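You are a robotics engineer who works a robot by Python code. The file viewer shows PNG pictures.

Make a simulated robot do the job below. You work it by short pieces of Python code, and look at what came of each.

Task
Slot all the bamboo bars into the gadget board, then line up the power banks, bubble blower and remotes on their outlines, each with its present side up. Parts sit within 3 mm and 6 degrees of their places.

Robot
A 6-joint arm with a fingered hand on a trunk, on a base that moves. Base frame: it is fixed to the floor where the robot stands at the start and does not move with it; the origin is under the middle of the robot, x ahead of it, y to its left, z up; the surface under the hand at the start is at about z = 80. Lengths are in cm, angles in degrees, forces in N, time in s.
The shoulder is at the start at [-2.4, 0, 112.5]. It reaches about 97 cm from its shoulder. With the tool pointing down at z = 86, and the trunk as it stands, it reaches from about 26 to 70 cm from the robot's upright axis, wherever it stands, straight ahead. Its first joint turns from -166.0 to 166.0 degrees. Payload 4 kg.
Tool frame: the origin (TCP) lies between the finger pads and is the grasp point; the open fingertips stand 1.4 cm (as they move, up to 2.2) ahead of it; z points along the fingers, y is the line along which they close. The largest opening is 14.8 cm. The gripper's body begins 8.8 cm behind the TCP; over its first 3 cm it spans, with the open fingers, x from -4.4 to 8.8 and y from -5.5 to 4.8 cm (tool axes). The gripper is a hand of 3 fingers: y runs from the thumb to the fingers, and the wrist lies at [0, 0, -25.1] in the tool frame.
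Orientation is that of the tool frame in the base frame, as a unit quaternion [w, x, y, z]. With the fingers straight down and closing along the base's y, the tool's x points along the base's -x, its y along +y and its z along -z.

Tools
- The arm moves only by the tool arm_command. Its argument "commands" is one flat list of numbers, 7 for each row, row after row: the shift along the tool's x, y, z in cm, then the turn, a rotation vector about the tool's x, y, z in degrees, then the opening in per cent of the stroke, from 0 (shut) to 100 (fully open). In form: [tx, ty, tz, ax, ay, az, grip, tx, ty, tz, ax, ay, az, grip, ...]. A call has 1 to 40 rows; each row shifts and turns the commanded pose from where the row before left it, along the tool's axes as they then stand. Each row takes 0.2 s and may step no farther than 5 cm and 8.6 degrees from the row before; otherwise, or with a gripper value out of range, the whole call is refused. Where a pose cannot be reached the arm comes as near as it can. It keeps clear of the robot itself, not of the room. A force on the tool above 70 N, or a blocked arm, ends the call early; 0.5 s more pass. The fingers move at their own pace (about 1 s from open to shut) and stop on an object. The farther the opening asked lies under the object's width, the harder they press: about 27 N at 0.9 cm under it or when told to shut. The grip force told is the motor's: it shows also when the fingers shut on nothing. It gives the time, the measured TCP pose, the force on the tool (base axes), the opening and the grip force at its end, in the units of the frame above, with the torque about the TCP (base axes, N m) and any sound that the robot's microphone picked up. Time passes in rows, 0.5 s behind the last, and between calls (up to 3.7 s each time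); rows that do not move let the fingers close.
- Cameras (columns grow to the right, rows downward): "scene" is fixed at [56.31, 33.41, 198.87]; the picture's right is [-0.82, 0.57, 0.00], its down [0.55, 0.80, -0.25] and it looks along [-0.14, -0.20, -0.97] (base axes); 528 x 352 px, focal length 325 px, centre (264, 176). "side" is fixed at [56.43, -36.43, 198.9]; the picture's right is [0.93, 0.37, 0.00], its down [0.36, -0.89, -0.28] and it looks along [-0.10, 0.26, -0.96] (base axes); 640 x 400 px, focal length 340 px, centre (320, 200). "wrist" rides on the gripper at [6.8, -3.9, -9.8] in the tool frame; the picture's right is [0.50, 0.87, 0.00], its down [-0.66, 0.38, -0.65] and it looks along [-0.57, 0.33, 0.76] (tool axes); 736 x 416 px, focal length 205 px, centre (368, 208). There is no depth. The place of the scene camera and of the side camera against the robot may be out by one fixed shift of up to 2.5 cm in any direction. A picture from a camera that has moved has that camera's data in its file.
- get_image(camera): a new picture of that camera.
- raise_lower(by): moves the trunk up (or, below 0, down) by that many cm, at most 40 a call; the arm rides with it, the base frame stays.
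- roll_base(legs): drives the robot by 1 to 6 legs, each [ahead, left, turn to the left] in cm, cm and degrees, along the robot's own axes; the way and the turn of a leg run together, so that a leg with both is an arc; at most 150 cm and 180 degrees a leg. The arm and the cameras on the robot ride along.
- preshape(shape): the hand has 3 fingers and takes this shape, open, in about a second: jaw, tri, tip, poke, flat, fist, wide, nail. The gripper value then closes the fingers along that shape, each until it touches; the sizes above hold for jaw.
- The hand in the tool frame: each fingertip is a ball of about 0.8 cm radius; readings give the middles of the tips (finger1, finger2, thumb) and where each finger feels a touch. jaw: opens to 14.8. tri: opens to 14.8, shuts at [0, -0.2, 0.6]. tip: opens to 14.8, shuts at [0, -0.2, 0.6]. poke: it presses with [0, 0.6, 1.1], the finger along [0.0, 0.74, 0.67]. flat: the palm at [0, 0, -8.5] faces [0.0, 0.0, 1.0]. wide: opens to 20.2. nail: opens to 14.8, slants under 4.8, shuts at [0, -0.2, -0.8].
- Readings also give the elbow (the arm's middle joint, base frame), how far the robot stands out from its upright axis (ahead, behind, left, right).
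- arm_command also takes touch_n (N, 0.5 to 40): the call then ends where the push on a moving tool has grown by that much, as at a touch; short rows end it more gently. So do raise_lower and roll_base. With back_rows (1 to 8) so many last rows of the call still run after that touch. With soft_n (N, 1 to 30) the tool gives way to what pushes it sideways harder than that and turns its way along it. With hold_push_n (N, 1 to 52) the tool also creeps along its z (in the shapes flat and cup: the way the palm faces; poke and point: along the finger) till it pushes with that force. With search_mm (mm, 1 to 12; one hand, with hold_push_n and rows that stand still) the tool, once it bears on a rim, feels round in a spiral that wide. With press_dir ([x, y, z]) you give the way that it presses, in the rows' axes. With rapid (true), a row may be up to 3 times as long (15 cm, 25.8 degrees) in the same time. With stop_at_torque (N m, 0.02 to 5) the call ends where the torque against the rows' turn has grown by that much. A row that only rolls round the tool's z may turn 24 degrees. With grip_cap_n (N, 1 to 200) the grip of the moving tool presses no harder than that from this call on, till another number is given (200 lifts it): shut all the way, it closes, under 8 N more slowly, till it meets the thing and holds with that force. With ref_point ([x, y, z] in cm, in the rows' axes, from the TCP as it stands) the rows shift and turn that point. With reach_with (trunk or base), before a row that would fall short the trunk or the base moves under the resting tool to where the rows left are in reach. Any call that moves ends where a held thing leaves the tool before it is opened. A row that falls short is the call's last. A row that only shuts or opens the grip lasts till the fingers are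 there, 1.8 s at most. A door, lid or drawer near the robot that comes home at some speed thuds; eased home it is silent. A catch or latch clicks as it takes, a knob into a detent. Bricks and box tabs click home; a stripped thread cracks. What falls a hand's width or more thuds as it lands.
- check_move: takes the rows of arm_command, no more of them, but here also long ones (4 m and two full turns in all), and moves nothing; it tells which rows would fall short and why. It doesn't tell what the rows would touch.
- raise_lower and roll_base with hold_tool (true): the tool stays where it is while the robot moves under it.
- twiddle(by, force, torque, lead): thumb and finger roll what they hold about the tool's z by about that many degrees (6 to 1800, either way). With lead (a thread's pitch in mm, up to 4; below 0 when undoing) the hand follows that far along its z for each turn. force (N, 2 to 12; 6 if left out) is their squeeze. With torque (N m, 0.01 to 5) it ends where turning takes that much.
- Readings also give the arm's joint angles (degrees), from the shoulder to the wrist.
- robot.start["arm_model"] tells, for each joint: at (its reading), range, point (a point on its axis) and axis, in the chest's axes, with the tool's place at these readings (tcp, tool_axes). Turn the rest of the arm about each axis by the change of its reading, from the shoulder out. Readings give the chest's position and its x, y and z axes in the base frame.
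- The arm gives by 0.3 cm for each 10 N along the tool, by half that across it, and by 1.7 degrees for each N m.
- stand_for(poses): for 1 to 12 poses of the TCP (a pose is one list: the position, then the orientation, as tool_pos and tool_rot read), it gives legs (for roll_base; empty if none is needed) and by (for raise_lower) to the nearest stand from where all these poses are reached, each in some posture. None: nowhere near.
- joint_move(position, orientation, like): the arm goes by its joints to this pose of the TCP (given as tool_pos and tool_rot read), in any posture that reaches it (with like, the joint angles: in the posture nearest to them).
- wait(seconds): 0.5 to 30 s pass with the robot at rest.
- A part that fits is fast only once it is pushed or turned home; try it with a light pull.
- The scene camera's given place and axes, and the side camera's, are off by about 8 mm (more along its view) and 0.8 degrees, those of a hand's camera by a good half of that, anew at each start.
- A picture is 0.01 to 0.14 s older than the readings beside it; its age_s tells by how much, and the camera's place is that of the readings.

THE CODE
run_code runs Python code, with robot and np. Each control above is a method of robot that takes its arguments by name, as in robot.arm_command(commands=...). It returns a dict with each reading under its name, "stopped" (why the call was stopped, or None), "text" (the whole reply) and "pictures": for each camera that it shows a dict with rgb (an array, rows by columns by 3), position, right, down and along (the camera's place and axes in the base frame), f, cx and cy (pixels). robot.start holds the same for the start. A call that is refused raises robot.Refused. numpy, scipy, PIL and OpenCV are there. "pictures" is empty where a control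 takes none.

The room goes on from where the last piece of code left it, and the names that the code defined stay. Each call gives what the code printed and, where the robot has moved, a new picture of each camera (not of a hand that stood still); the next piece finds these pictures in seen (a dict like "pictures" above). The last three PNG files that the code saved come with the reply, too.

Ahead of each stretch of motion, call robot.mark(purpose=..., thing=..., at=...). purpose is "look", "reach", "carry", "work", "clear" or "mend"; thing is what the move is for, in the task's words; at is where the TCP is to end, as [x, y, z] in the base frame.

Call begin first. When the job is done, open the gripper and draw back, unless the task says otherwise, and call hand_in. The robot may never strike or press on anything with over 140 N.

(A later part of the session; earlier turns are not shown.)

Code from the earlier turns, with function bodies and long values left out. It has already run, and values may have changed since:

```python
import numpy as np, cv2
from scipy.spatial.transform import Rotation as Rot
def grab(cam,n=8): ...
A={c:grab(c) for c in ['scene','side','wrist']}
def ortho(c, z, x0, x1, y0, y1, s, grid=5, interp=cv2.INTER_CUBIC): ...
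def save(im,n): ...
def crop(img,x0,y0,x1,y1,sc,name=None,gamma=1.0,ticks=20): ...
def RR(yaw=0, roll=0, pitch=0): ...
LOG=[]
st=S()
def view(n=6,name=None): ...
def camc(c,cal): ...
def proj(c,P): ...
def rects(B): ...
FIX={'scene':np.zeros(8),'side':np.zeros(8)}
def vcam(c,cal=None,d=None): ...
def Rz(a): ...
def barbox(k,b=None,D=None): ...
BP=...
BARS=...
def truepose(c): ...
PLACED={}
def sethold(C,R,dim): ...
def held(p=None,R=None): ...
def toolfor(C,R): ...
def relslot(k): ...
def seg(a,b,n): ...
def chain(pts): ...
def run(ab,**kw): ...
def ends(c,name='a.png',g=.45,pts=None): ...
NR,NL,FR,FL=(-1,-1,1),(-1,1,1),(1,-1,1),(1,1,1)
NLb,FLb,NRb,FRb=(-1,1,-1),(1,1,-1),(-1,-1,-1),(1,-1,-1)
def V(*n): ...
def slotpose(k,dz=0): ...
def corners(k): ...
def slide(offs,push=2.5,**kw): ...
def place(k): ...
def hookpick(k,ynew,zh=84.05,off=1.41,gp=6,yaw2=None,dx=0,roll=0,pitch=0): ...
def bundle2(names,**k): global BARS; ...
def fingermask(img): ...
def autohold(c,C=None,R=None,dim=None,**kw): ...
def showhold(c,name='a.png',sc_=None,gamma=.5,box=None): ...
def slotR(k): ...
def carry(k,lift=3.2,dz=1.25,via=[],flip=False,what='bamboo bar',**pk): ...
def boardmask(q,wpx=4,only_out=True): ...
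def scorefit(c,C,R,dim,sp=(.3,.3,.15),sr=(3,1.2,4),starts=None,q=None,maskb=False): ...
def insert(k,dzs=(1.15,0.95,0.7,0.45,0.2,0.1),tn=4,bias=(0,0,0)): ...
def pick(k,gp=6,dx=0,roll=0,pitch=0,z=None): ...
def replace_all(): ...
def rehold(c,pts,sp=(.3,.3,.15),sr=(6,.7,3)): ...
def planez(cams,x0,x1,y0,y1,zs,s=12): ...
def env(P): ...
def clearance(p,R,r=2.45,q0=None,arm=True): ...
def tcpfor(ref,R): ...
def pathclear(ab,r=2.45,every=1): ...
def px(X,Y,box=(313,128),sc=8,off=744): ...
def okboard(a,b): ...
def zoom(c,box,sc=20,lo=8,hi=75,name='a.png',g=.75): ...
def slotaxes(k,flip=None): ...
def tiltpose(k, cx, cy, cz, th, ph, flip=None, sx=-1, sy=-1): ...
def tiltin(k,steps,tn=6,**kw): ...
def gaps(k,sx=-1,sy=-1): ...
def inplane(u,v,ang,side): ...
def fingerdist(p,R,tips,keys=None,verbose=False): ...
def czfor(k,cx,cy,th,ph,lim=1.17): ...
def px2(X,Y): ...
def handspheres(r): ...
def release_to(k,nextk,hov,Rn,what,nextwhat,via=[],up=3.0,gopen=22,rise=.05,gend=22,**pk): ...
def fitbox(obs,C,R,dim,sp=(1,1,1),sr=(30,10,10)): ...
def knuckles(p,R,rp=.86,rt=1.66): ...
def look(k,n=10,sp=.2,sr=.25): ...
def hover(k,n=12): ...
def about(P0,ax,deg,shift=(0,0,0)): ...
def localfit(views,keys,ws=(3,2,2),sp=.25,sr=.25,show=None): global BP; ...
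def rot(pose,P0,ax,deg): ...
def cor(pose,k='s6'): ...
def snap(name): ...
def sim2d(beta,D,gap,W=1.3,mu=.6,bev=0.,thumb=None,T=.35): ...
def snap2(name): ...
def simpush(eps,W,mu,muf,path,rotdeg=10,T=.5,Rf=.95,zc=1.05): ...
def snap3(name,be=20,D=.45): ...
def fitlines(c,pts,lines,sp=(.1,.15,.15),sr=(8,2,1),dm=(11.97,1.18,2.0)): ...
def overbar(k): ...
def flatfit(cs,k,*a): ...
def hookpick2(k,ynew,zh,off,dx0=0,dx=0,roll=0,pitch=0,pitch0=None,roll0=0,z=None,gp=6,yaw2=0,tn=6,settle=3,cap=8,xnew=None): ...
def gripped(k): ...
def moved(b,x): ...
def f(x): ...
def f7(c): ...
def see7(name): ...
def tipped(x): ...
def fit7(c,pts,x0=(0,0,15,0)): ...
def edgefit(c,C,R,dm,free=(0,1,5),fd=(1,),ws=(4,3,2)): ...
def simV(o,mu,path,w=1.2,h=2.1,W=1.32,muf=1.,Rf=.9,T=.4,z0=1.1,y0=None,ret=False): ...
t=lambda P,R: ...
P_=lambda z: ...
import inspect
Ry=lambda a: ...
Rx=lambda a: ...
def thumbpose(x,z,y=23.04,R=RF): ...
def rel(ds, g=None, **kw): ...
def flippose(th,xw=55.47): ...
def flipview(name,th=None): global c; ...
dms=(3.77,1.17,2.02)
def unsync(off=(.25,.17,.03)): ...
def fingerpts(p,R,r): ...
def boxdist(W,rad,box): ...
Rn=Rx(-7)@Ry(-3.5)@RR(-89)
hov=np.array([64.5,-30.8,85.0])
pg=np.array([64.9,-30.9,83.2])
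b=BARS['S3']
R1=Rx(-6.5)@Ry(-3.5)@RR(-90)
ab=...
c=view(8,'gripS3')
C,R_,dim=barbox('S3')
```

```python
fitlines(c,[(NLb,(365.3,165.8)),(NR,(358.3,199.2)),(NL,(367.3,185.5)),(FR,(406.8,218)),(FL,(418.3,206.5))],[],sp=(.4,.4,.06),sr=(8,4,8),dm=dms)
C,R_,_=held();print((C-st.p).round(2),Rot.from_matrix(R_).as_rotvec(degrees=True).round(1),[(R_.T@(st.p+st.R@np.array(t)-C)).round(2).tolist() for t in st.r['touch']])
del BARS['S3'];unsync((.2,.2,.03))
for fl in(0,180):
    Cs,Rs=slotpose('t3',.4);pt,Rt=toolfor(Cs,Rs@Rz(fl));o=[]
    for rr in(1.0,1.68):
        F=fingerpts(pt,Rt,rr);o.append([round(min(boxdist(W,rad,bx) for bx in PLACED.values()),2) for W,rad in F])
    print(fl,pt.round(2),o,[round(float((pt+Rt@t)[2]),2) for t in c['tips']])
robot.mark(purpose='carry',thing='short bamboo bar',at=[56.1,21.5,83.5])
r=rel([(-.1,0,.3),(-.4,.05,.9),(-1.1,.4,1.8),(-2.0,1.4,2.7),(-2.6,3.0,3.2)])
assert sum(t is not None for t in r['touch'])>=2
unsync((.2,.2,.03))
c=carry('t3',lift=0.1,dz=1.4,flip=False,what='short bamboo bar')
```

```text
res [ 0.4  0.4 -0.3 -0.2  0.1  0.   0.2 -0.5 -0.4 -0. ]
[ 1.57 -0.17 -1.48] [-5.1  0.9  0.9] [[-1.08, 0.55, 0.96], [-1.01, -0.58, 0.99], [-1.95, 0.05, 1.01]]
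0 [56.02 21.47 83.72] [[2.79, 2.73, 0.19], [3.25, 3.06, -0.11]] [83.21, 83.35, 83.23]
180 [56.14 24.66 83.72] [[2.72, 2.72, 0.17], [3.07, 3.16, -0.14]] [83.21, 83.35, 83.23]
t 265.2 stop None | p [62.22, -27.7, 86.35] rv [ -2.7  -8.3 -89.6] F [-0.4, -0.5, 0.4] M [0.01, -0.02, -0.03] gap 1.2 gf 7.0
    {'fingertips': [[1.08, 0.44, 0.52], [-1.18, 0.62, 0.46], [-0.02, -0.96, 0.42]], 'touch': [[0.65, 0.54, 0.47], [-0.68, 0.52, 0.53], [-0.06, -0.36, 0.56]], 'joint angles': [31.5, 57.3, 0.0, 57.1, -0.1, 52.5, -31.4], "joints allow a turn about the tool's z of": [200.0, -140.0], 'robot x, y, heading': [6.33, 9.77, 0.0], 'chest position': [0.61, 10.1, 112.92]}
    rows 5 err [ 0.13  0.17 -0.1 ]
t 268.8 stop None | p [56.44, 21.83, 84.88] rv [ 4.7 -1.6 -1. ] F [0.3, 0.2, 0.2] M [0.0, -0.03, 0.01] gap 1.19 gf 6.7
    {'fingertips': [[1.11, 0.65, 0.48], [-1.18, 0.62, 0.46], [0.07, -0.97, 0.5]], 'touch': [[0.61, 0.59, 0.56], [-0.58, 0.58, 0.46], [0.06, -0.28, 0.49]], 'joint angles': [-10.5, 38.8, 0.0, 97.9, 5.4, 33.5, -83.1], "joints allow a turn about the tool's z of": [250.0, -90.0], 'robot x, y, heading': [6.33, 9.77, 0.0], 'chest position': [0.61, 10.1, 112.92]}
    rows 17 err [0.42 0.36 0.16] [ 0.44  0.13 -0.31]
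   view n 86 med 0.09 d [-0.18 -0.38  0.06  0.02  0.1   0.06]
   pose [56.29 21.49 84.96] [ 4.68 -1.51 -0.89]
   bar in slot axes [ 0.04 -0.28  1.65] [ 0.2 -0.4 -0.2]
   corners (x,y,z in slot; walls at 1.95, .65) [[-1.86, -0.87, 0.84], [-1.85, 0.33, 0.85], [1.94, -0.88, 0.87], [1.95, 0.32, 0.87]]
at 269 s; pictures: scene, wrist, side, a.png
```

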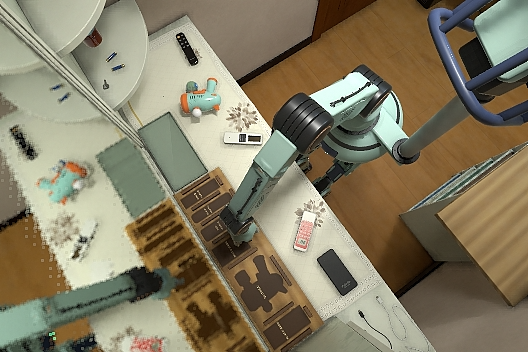

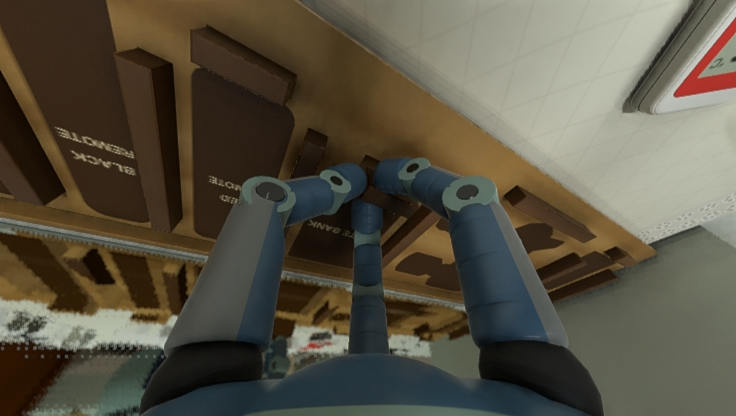

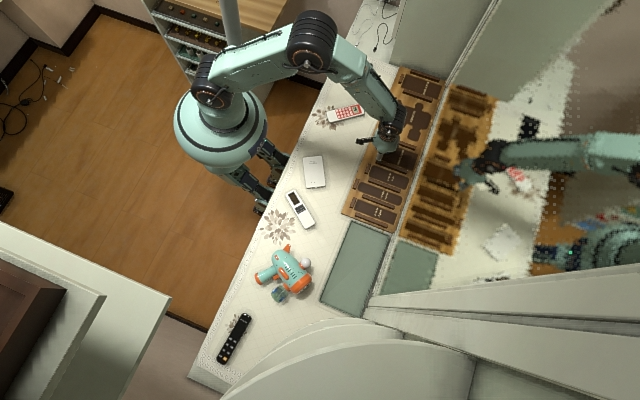

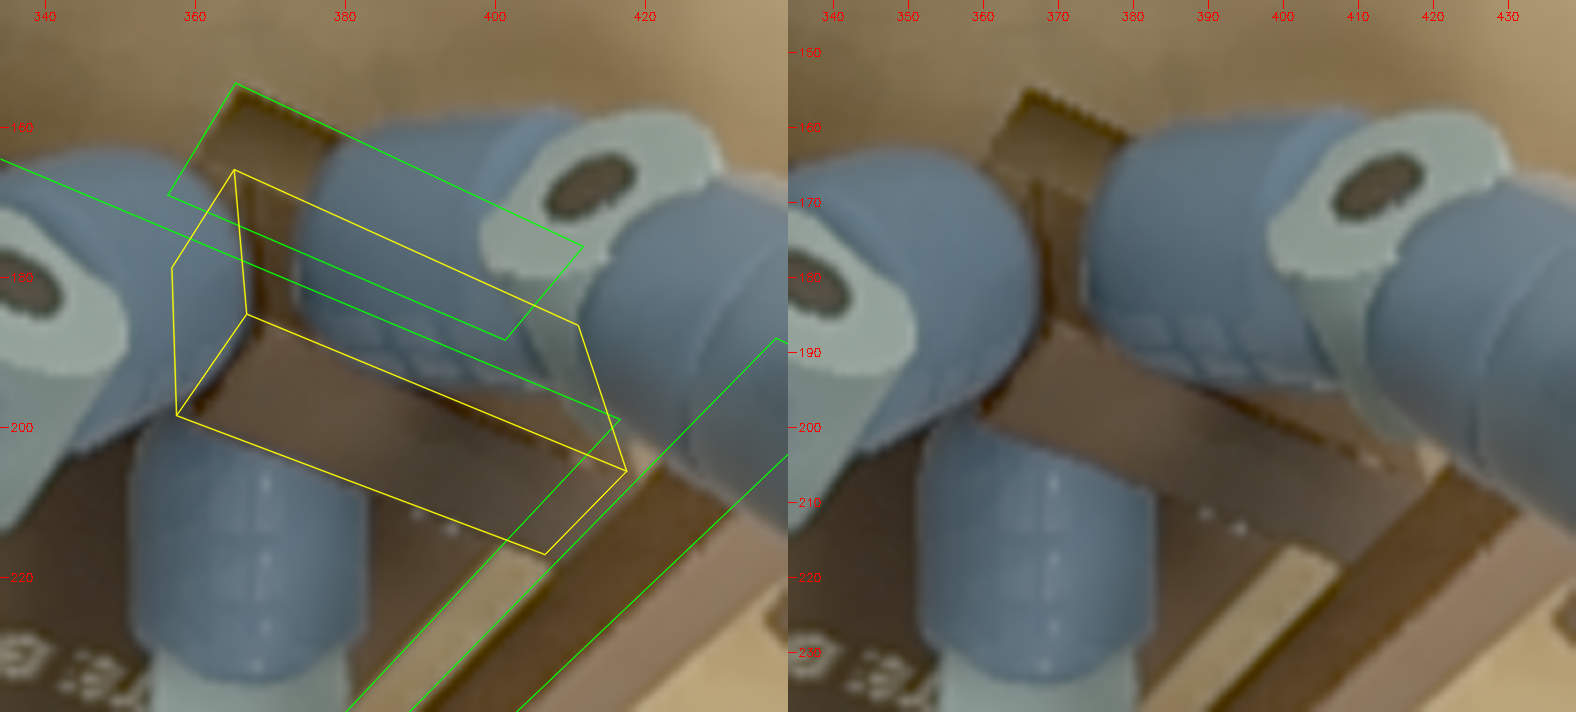

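```python
fitlines(c,[(NLb,(366.9,166.5)),(NR,(359.4,199.5)),(NL,(368.9,185.6)),(FR,(408,218.7)),(FL,(419.5,207.2))],[],sp=(.2,.2,.04),sr=(3,3,3),dm=dms)
C,R_,_=held();print([(R_.T@(st.p+st.R@np.array(t)-C)).round(2).tolist() for t in st.r['touch']])
relslot('t3')
c=insert('t3',dzs=(1.45,1.2,1.0,.85,.68,.5,.33),tn=3)
```

```text
res [ 0.3  0.3 -0.  -0.3  0.   0.1  0.1 -0.4 -0.4 -0. ]
[[-1.09, 0.65, 0.92], [-1.12, -0.53, 1.04], [-1.97, 0.11, 0.95]]
   bar in slot axes [ 0.18 -0.3   1.67] [-0.4 -1.1 -0.5]
t 270.9 stop stopped in row 7: the force on the tool changed by as much as was asked; the commanded pose now lies on the row's line, as far along as the tool got | p [56.14, 21.6, 83.99] rv [ 3.6 -1.1 -0.7] F [0.5, -0.6, -0.6] M [-0.01, 0.0, 0.01] gap 1.19 gf 6.6
    {'fingertips': [[1.14, 0.54, 0.48], [-1.2, 0.48, 0.54], [-0.03, -0.95, 0.45]], 'touch': [[0.54, 0.49, 0.52], [-0.57, 0.45, 0.52], [0.06, -0.28, 0.52]], 'joint angles': [-10.8, 39.8, 0.0, 97.9, 3.2, 33.0, -81.4], "joints allow a turn about the tool's z of": [250.0, -90.0], 'robot x, y, heading': [6.33, 9.77, 0.0], 'chest position': [0.61, 10.1, 112.92], 'stopped in row 7': "the force on the tool changed by as much as was asked; the commanded pose now lies on the row's line, as far along as the tool got"}
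    rows 7 err [0.12 0.26 0.34]
   view n 88 med 0.11 d [-0.14 -0.35 -0.   -0.07 -0.05  0.07]
   pose [56.   21.25 83.94] [ 3.39 -1.22 -0.44]
   bar in slot axes [-0.09  0.01  0.62] [-0.2  0.2 -0.1]
   tips z [83.47, 83.46, 83.44]
at 271 s; pictures: scene, wrist, side, a.png
```

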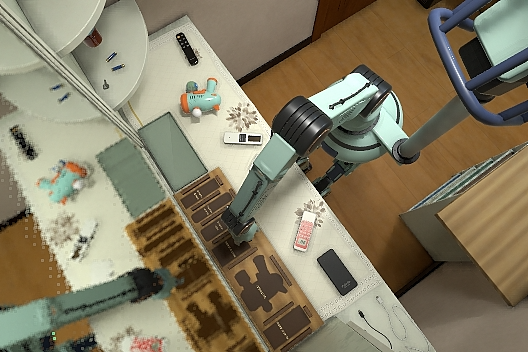

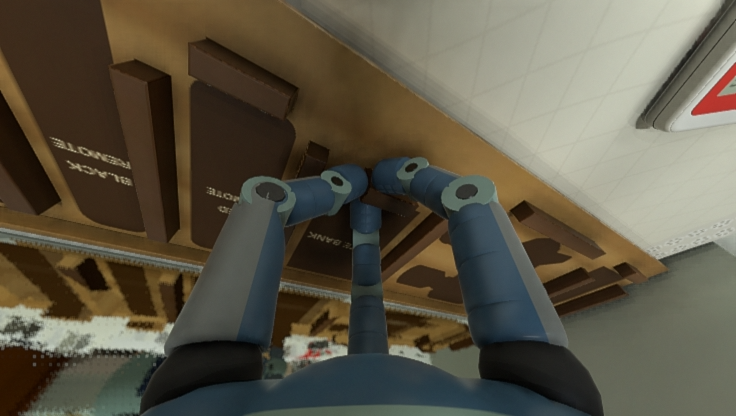

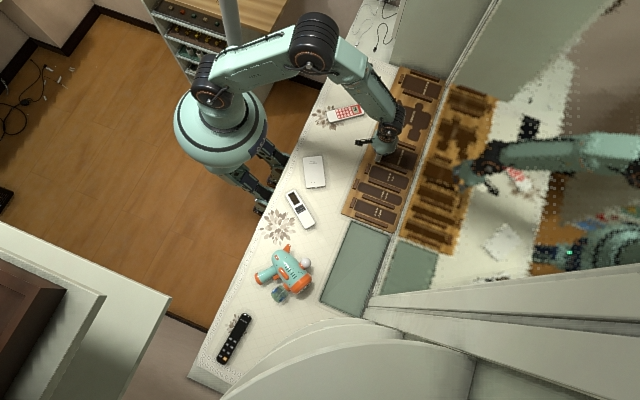

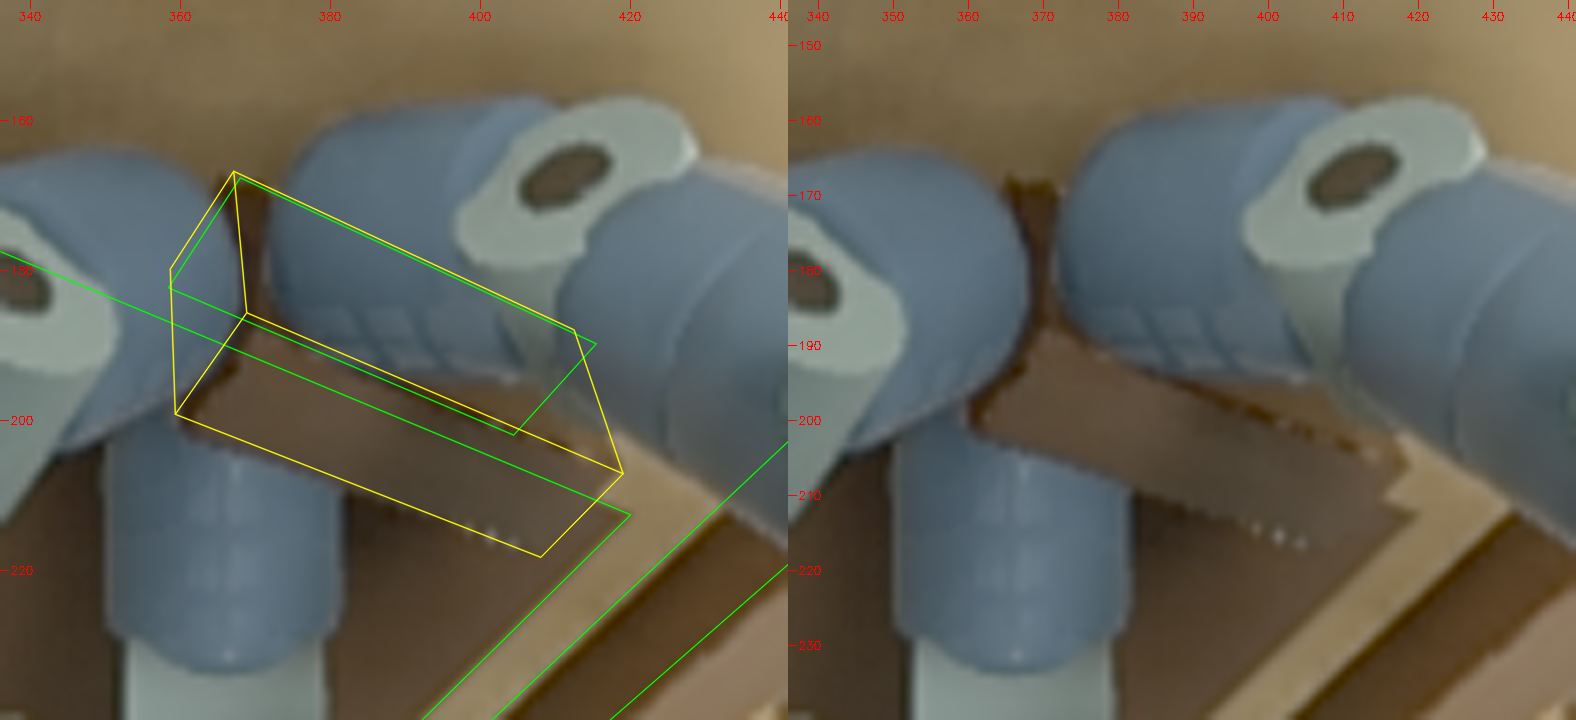

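```python
fitlines(c,[(NLb,(365.7,167.2)),(NR,(359.8,201.3)),(NL,(369,187.2)),(FL,(419.3,206))],[(NR,FR,(400,215.2)),(NR,FR,(380,208.4))],sp=(.2,.2,.08),sr=(3,5,3),dm=dms)
relslot('t3');gaps('t3');showhold(c)
```

```text
res [-0.   0.5 -0.2 -0.2  0.1  0.2 -0.2  0.5 -0.3 -0.4]
   bar in slot axes [-0.15  0.02  0.69] [-0.8  3.4  0.2]
   corners (x,y,z in slot; walls at 1.95, .65) [[-2.1, -0.6, 0.03], [-2.11, 0.6, 0.01], [1.69, -0.59, -0.2], [1.69, 0.61, -0.21]]
at 271 s; pictures: a.png
```

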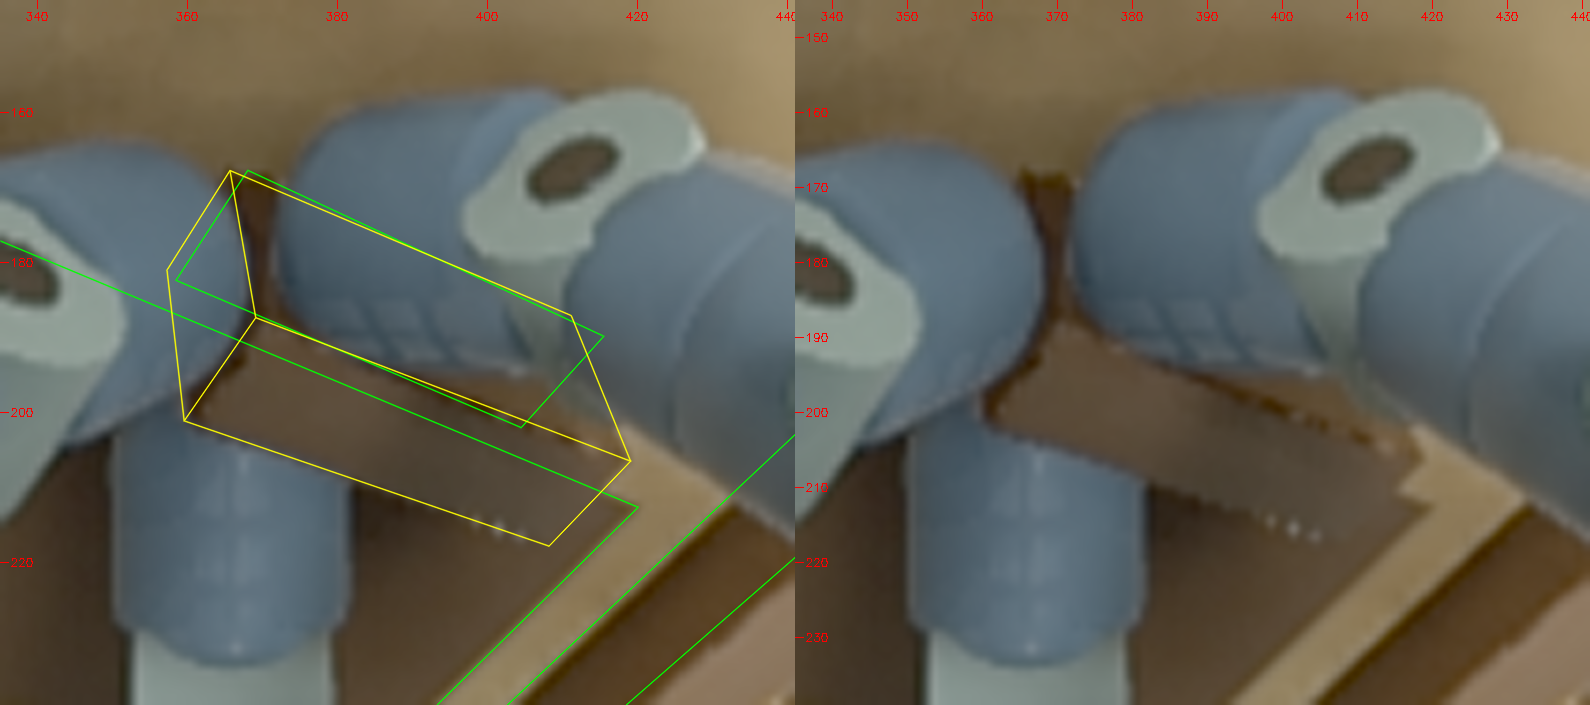

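```python
r=rel([(0,.1,.08),(.01,.22,.08),(.01,.23,0),(.01,.23,-.13),(.01,.23,-.28)],touch_n=3)
c=look('t3');gaps('t3')
F=fingerpts(st.p,st.R,1.0);print([round(min(boxdist(W,rad,bx) for bx in PLACED.values()),2) for W,rad in F])
```

```text
t 272.4 stop None | p [56.17, 21.76, 83.58] rv [ 3.6 -1.1 -0.6] F [0.8, 0.8, 0.2] M [0.01, 0.01, 0.02] gap 1.18 gf 7.4
    {'fingertips': [[1.14, 0.54, 0.48], [-1.2, 0.48, 0.54], [-0.03, -0.95, 0.45]], 'touch': [[0.52, 0.51, 0.44], [-0.72, 0.54, 0.52], [0.03, -0.3, 0.49]], 'joint angles': [-11.1, 40.2, 0.0, 97.7, 3.1, 32.7, -81.2], "joints allow a turn about the tool's z of": [250.0, -90.0], 'robot x, y, heading': [6.33, 9.77, 0.0], 'chest position': [0.61, 10.1, 112.92]}
    rows 5 err [ 0.16  0.28 -0.08]
   view n 86 med 0.11 d [-0.11 -0.3   0.05 -0.07 -0.1   0.02]
   pose [56.01 21.48 83.63] [ 3.4  -1.3  -0.41]
   bar in slot axes [0.08 0.01 0.38] [-0.9  3.3  0.2]
   tips z [83.16, 83.15, 83.13]
   corners (x,y,z in slot; walls at 1.95, .65) [[-1.88, -0.61, -0.29], [-1.88, 0.59, -0.31], [1.92, -0.6, -0.51], [1.91, 0.6, -0.53]]
[2.79, 2.74, 0.15]
at 272 s; pictures: scene, wrist, side, a.png
```

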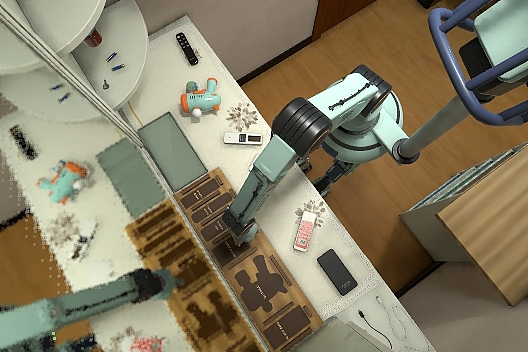

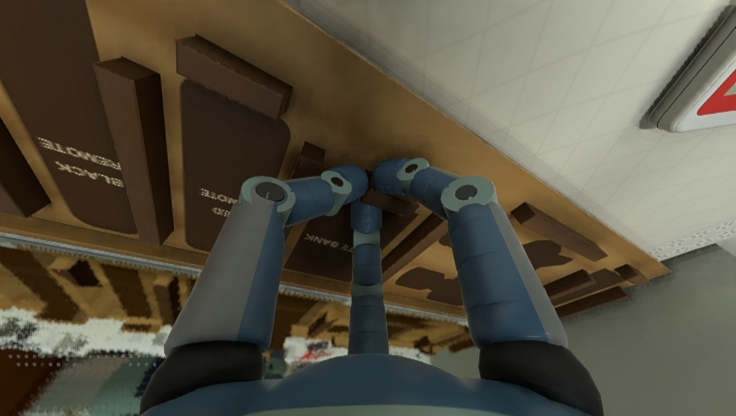

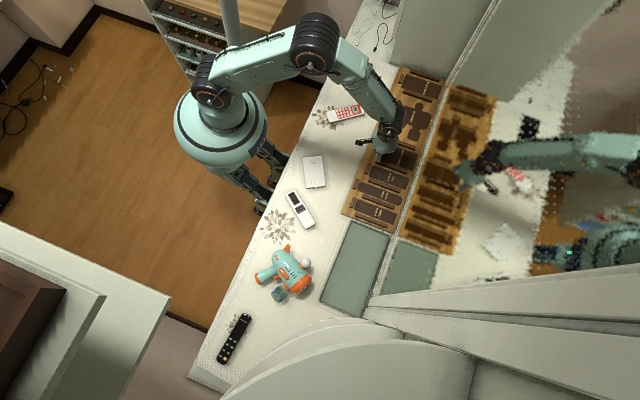

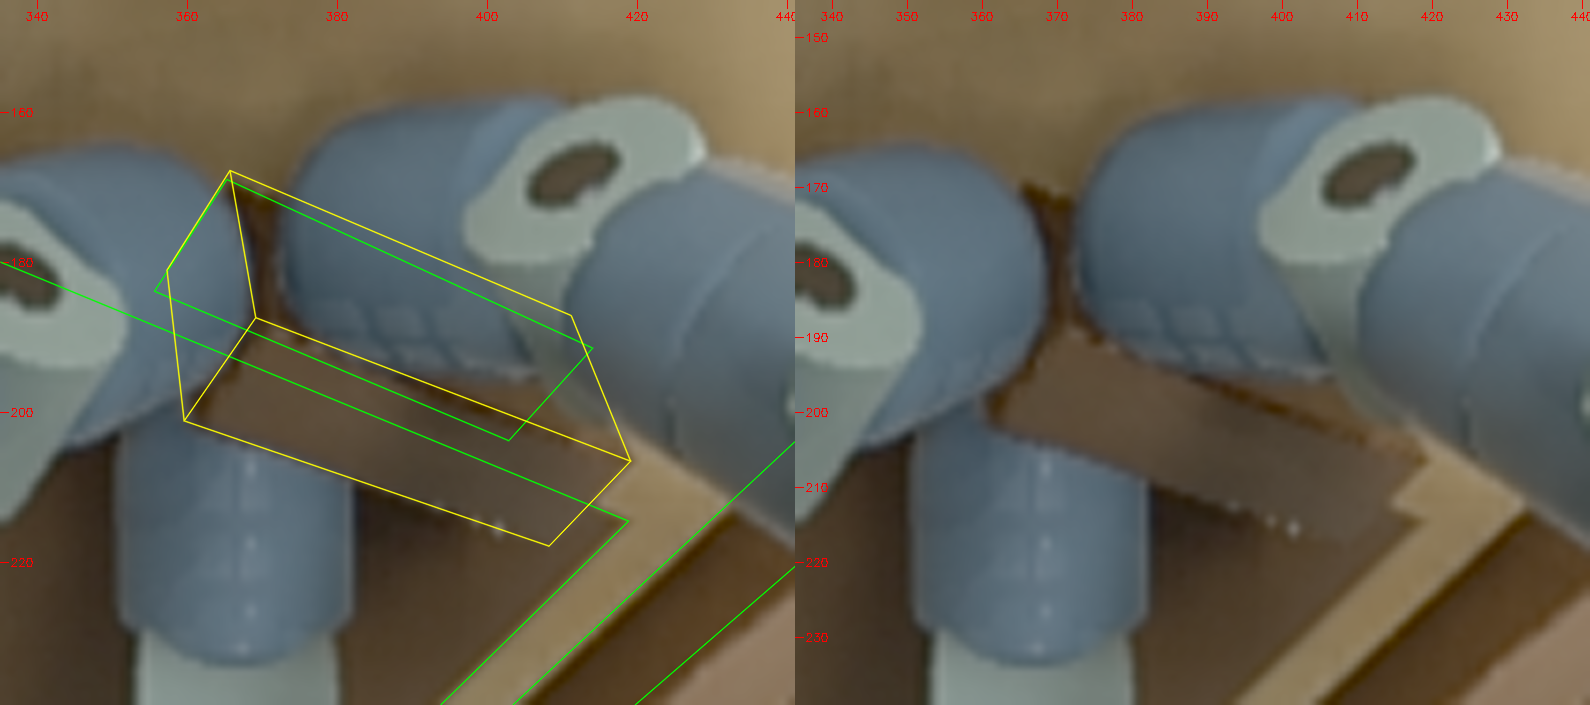

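```python
print(type(A),list(A) if isinstance(A,dict) else '',FIX);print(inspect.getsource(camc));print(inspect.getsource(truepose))
S1=grab('scene',12);S2=grab('side',12)
try:
    q1=camc(S1,FIX['scene']);q2=camc(S2,FIX['side'])
    save(np.vstack([ortho(q1,81.7,24,72,-68,64,11),ortho(q2,81.7,24,72,-68,64,11)]),'a.png')
except Exception as e: print(e)
```

```text
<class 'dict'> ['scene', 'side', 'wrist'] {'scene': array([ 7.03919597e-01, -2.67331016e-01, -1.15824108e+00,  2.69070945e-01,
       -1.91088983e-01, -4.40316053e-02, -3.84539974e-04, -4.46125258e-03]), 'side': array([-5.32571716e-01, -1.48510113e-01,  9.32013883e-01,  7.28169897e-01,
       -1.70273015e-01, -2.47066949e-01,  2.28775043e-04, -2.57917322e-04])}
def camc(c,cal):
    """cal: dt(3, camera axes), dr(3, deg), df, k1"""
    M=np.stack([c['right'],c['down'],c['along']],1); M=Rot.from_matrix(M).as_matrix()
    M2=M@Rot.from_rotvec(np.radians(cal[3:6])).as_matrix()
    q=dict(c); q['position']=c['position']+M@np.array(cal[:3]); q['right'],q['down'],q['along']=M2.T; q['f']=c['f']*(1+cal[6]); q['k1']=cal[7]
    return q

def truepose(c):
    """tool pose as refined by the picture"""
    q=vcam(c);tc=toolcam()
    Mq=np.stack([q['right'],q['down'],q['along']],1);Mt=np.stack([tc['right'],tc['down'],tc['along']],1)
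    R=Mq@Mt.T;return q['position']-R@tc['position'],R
at 272 s; pictures: a.png
```

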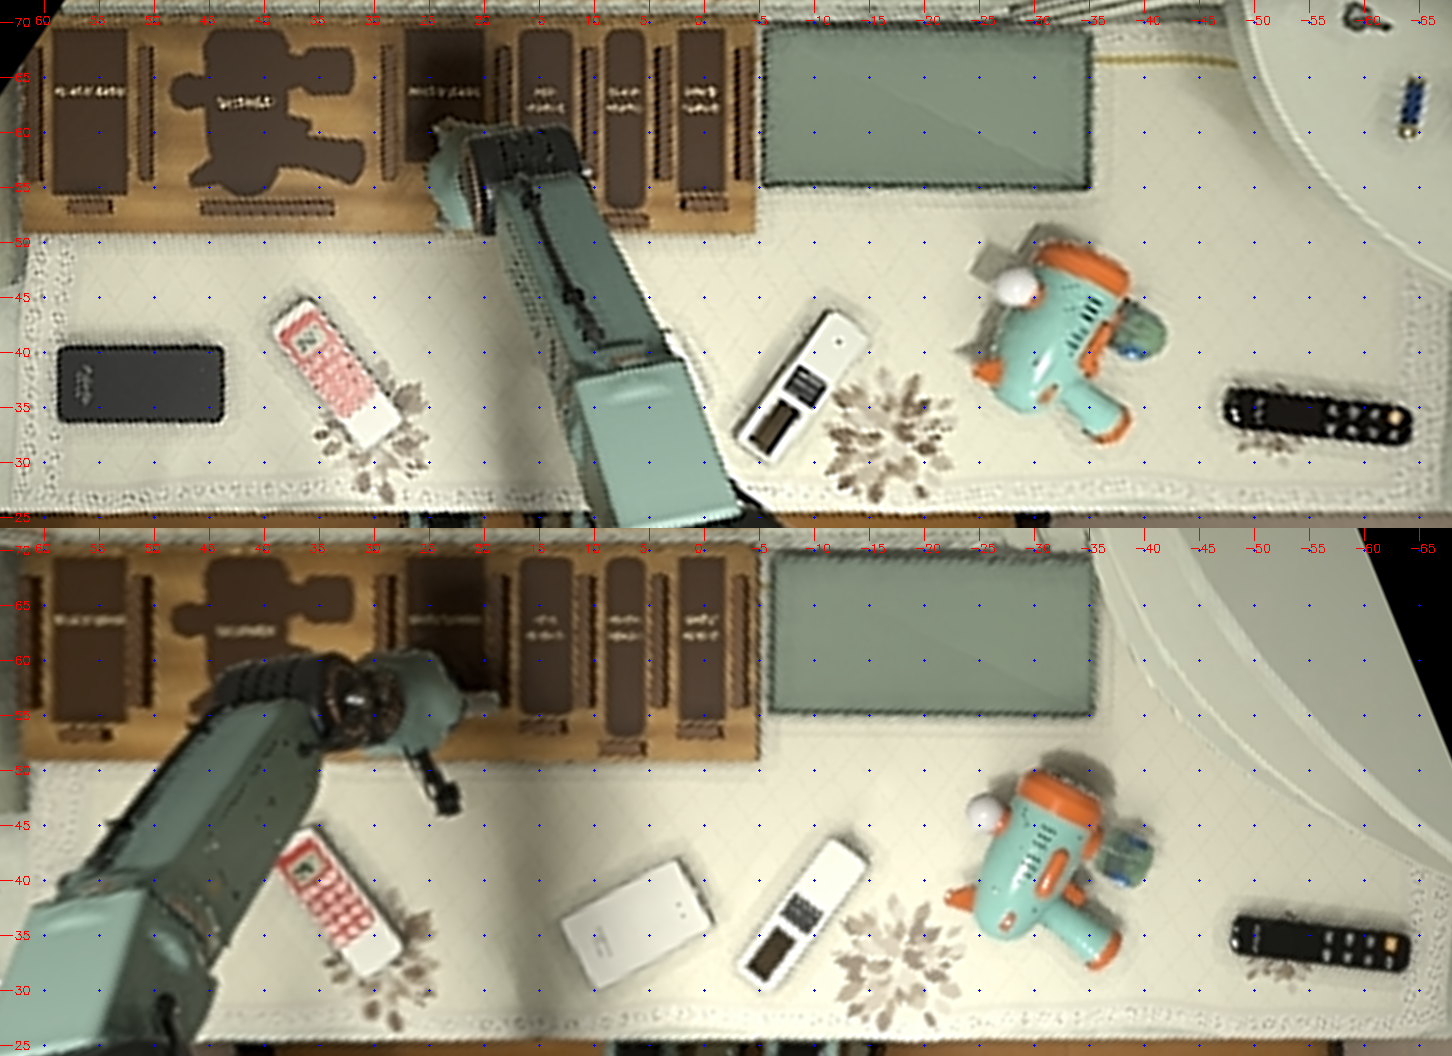

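```python
def best_views(P,z,names=None,top=6,fitted=True):
    out=[]
    for i,v in enumerate(LOG):
        if fitted and not v.get('fitted'): continue
        q=vcam(v);Pw=np.array([[x,y,z] for x,y in P]);d=Pw-q['position'];zz=d@q['along']
        if zz.min()<2: continue
        uv=proj(q,Pw)
        if not ((uv>2)&(uv<[734,414])).all(): continue
        area=cv2.contourArea(uv.astype(np.float32))
        m=np.zeros((416,736),np.uint8);cv2.fillPoly(m,[uv.astype(np.int32)],1)
        fm=fingermask(np.asarray(v['rgb'],float));occ=(fm&(m>0)).sum()/max(1,m.sum())
        out.append((round(area*(1-occ)**3),i,v['name'],round(occ,2)))
    return sorted(out,reverse=True)[:top]
for k in('wr','kr','rr','wb','kb'):
    x0,x1,y0,y1=rects(BP)[k];print(k,best_views([(x0,y0),(x1,y0),(x1,y1),(x0,y1)],81.65))
print('bl',best_views([(54,30),(69,30),(69,48),(54,48)],81.65))
G0={'kb':[(33.5,43.5),(40.6,43.5),(40.6,59),(33.5,59)],'rr':[(31,31),(34,27),(45,36),(42,39.5)],'wb':[(30,9.6),(35.7,-.8),(42,2.5),(36.3,13)],'wr':[(30,-6.3),(41,-15),(43.7,-11.7),(32.5,-3)],'bl':[(32,-42),(50,-42),(50,-22),(32,-22)],'kr':[(31.5,-64),(37,-64),(37,-47),(31.5,-47)]}
for k,P in G0.items(): print('G',k,best_views(P,81.7,fitted=False))
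```

```text
wr [(3973, 18, 'ins1', np.float64(0.31)), (3817, 17, 'ins1', np.float64(0.32)), (3801, 15, 'overs1b', np.float64(0.31)), (3794, 16, 'ins1', np.float64(0.31)), (3541, 14, 'overs1', np.float64(0.33)), (3513, 19, 'rel1', np.float64(0.34))]
kr [(25991, 40, 'int0', np.float64(0.0)), (25419, 37, 't0rim', np.float64(0.0)), (25265, 36, 'int0', np.float64(0.0)), (25199, 41, 'int0', np.float64(0.0)), (24822, 43, 'int0', np.float64(0.0)), (24814, 35, 'int0', np.float64(0.0))]
rr [(15213, 100, 'int2', np.float64(0.08)), (15181, 101, 'int2', np.float64(0.08)), (14933, 116, 'int3', np.float64(0.0)), (14196, 115, 'int3', np.float64(0.0)), (14107, 114, 'overt3', np.float64(0.0)), (13472, 99, 'overt2', np.float64(0.08))]
wb [(3871, 26, 'overs3', np.float64(0.31)), (3844, 27, 'ins3', np.float64(0.33)), (3500, 88, 'flip11', np.float64(0.31)), (2894, 20, 'overL3', np.float64(0.0)), (2852, 87, 'flip10', np.float64(0.35)), (2782, 21, 'gripL3', np.float64(0.0))]
kb [(9784, 95, 'ins5', np.float64(0.21)), (8788, 94, 'overs5', np.float64(0.21)), (5080, 31, 'ins4', np.float64(0.09)), (3247, 30, 'overs4', np.float64(0.11)), (2812, 111, 'int4', np.float64(0.3)), (2281, 110, 'overt4', np.float64(0.35))]
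bl [(23385, 91, 'int5', np.float64(0.19)), (20418, 90, 'overt5', np.float64(0.2)), (18510, 31, 'ins4', np.float64(0.22)), (14349, 30, 'overs4', np.float64(0.23)), (11921, 27, 'ins3', np.float64(0.18)), (11275, 22, 'overs2', np.float64(0.08))]
G kb [(17, 1, 'afterbase', np.float64(0.76)), (4, 0, 'start', np.float64(0.83))]
G rr [(501, 1, 'afterbase', np.float64(0.23)), (0, 0, 'start', np.float64(0.94))]
G wb [(8021, 101, 'int2', np.float64(0.0)), (7990, 100, 'int2', np.float64(0.0)), (7569, 99, 'overt2', np.float64(0.0)), (2974, 1, 'afterbase', np.float64(0.0)), (2340, 104, 'liftS4', np.float64(0.0)), (2166, 90, 'overt5', np.float64(0.0))]
G wr [(3169, 1, 'afterbase', np.float64(0.0)), (2050, 88, 'flip11', np.float64(0.0)), (1980, 87, 'flip10', np.float64(0.0)), (1954, 86, 'flip9', np.float64(0.0)), (1950, 84, 'flip7', np.float64(0.0)), (1950, 83, 'flip6', np.float64(0.0))]
G bl [(6654, 45, 'int0', np.float64(0.04)), (6144, 102, 'overS4', np.float64(0.22)), (5677, 104, 'liftS4', np.float64(0.23)), (5414, 103, 'gripS4', np.float64(0.25)), (4613, 44, 'int0', np.float64(0.08)), (3704, 38, 'int0', np.float64(0.09))]
G kr [(616, 45, 'int0', np.float64(0.0)), (466, 44, 'int0', np.float64(0.0)), (406, 34, 'overt0', np.float64(0.0)), (393, 88, 'flip11', np.float64(0.0)), (390, 38, 'int0', np.float64(0.0)), (389, 39, 't0rim2', np.float64(0.0))]
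at 272 s; pictures: none, as the robot has not moved
```

```python
def og(i,z,x0,x1,y0,y1,s=50,g=.5,grid=1):
    v=LOG[i] if isinstance(i,int) else i
    q=dict(vcam(v));q['rgb']=255*(np.clip(np.asarray(v['rgb'],float),0,255)/255)**g
    im=ortho(q,z,x0,x1,y0,y1,s,grid=grid);cv2.putText(im,str(v['name']),(30,im.shape[0]-10),0,.6,(255,255,255),1);return im
save(np.hstack([og(40,81.65,51.5,70.5,3.5,10),og(105,81.65,51.5,70.5,3.5,10),og(100,81.65,51.5,70.5,10.5,17.5),og(116,81.65,51.5,70.5,10.5,17.5)]),'a.png')
save(np.hstack([og(i,81.65,52.5,70.5,-3.5,3) for i in(18,9,22,35,60)]),'b.png')
print([(i,v['name']) for i,v in enumerate(LOG) if i>=90])
```

```text
[(90, 'overt5'), (91, 'int5'), (92, 'overL8'), (93, 'gripL8'), (94, 'overs5'), (95, 'ins5'), (96, 'overS2'), (97, 'gripS2'), (98, 'liftS2'), (99, 'overt2'), (100, 'int2'), (101, 'int2'), (102, 'overS4'), (103, 'gripS4'), (104, 'liftS4'), (105, 'overt1'), (106, 'int1'), (107, 'overS5'), (108, 'gripS5'), (109, 'liftS5'), (110, 'overt4'), (111, 'int4'), (112, 'overS3'), (113, 'gripS3'), (114, 'overt3'), (115, 'int3'), (116, 'int3')]
at 272 s; pictures: a.png, b.png
```

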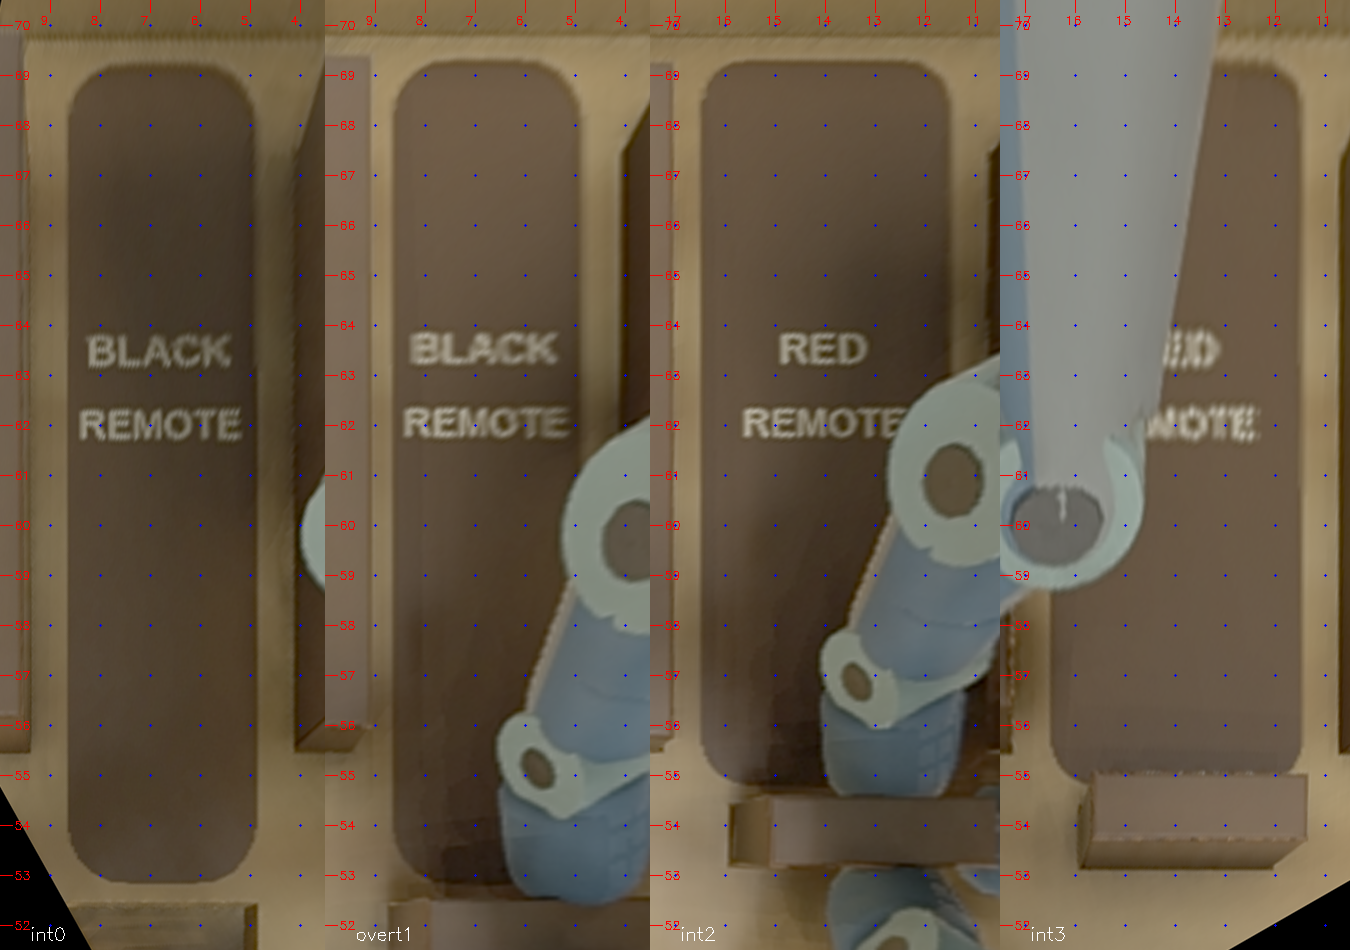

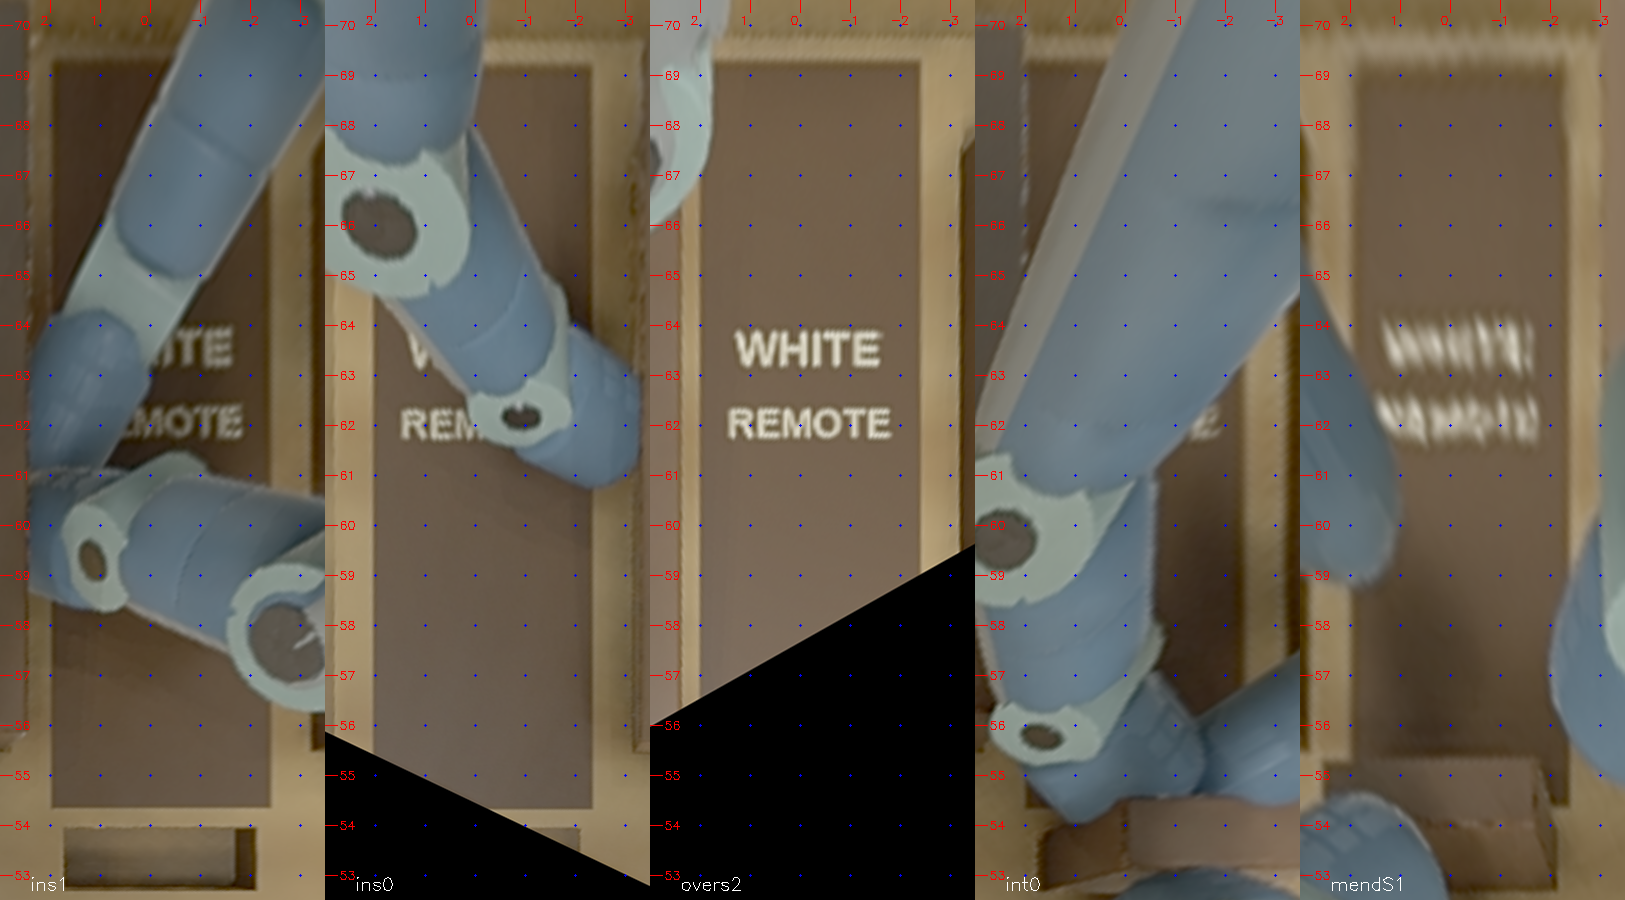

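```python
a=crop(LOG[105]['rgb'],0,20,310,350,3,gamma=.7);b=crop(LOG[88]['rgb'],0,120,180,340,4.5,gamma=.7)
save(np.hstack([a,b]),'a.png')
a=crop(LOG[104]['rgb'],40,270,190,345,8,gamma=.7);b=crop(LOG[103]['rgb'],0,300,150,375,8,gamma=.7)
save(np.vstack([a,b]),'b.png')
save(np.hstack([og(26,81.65,56,70.5,18.5,28),og(100,81.65,56,70.5,18.5,28),og(95,81.65,53,67.5,51,60)]),'c.png')
```

```text
at 272 s; pictures: a.png, b.png, c.png
```

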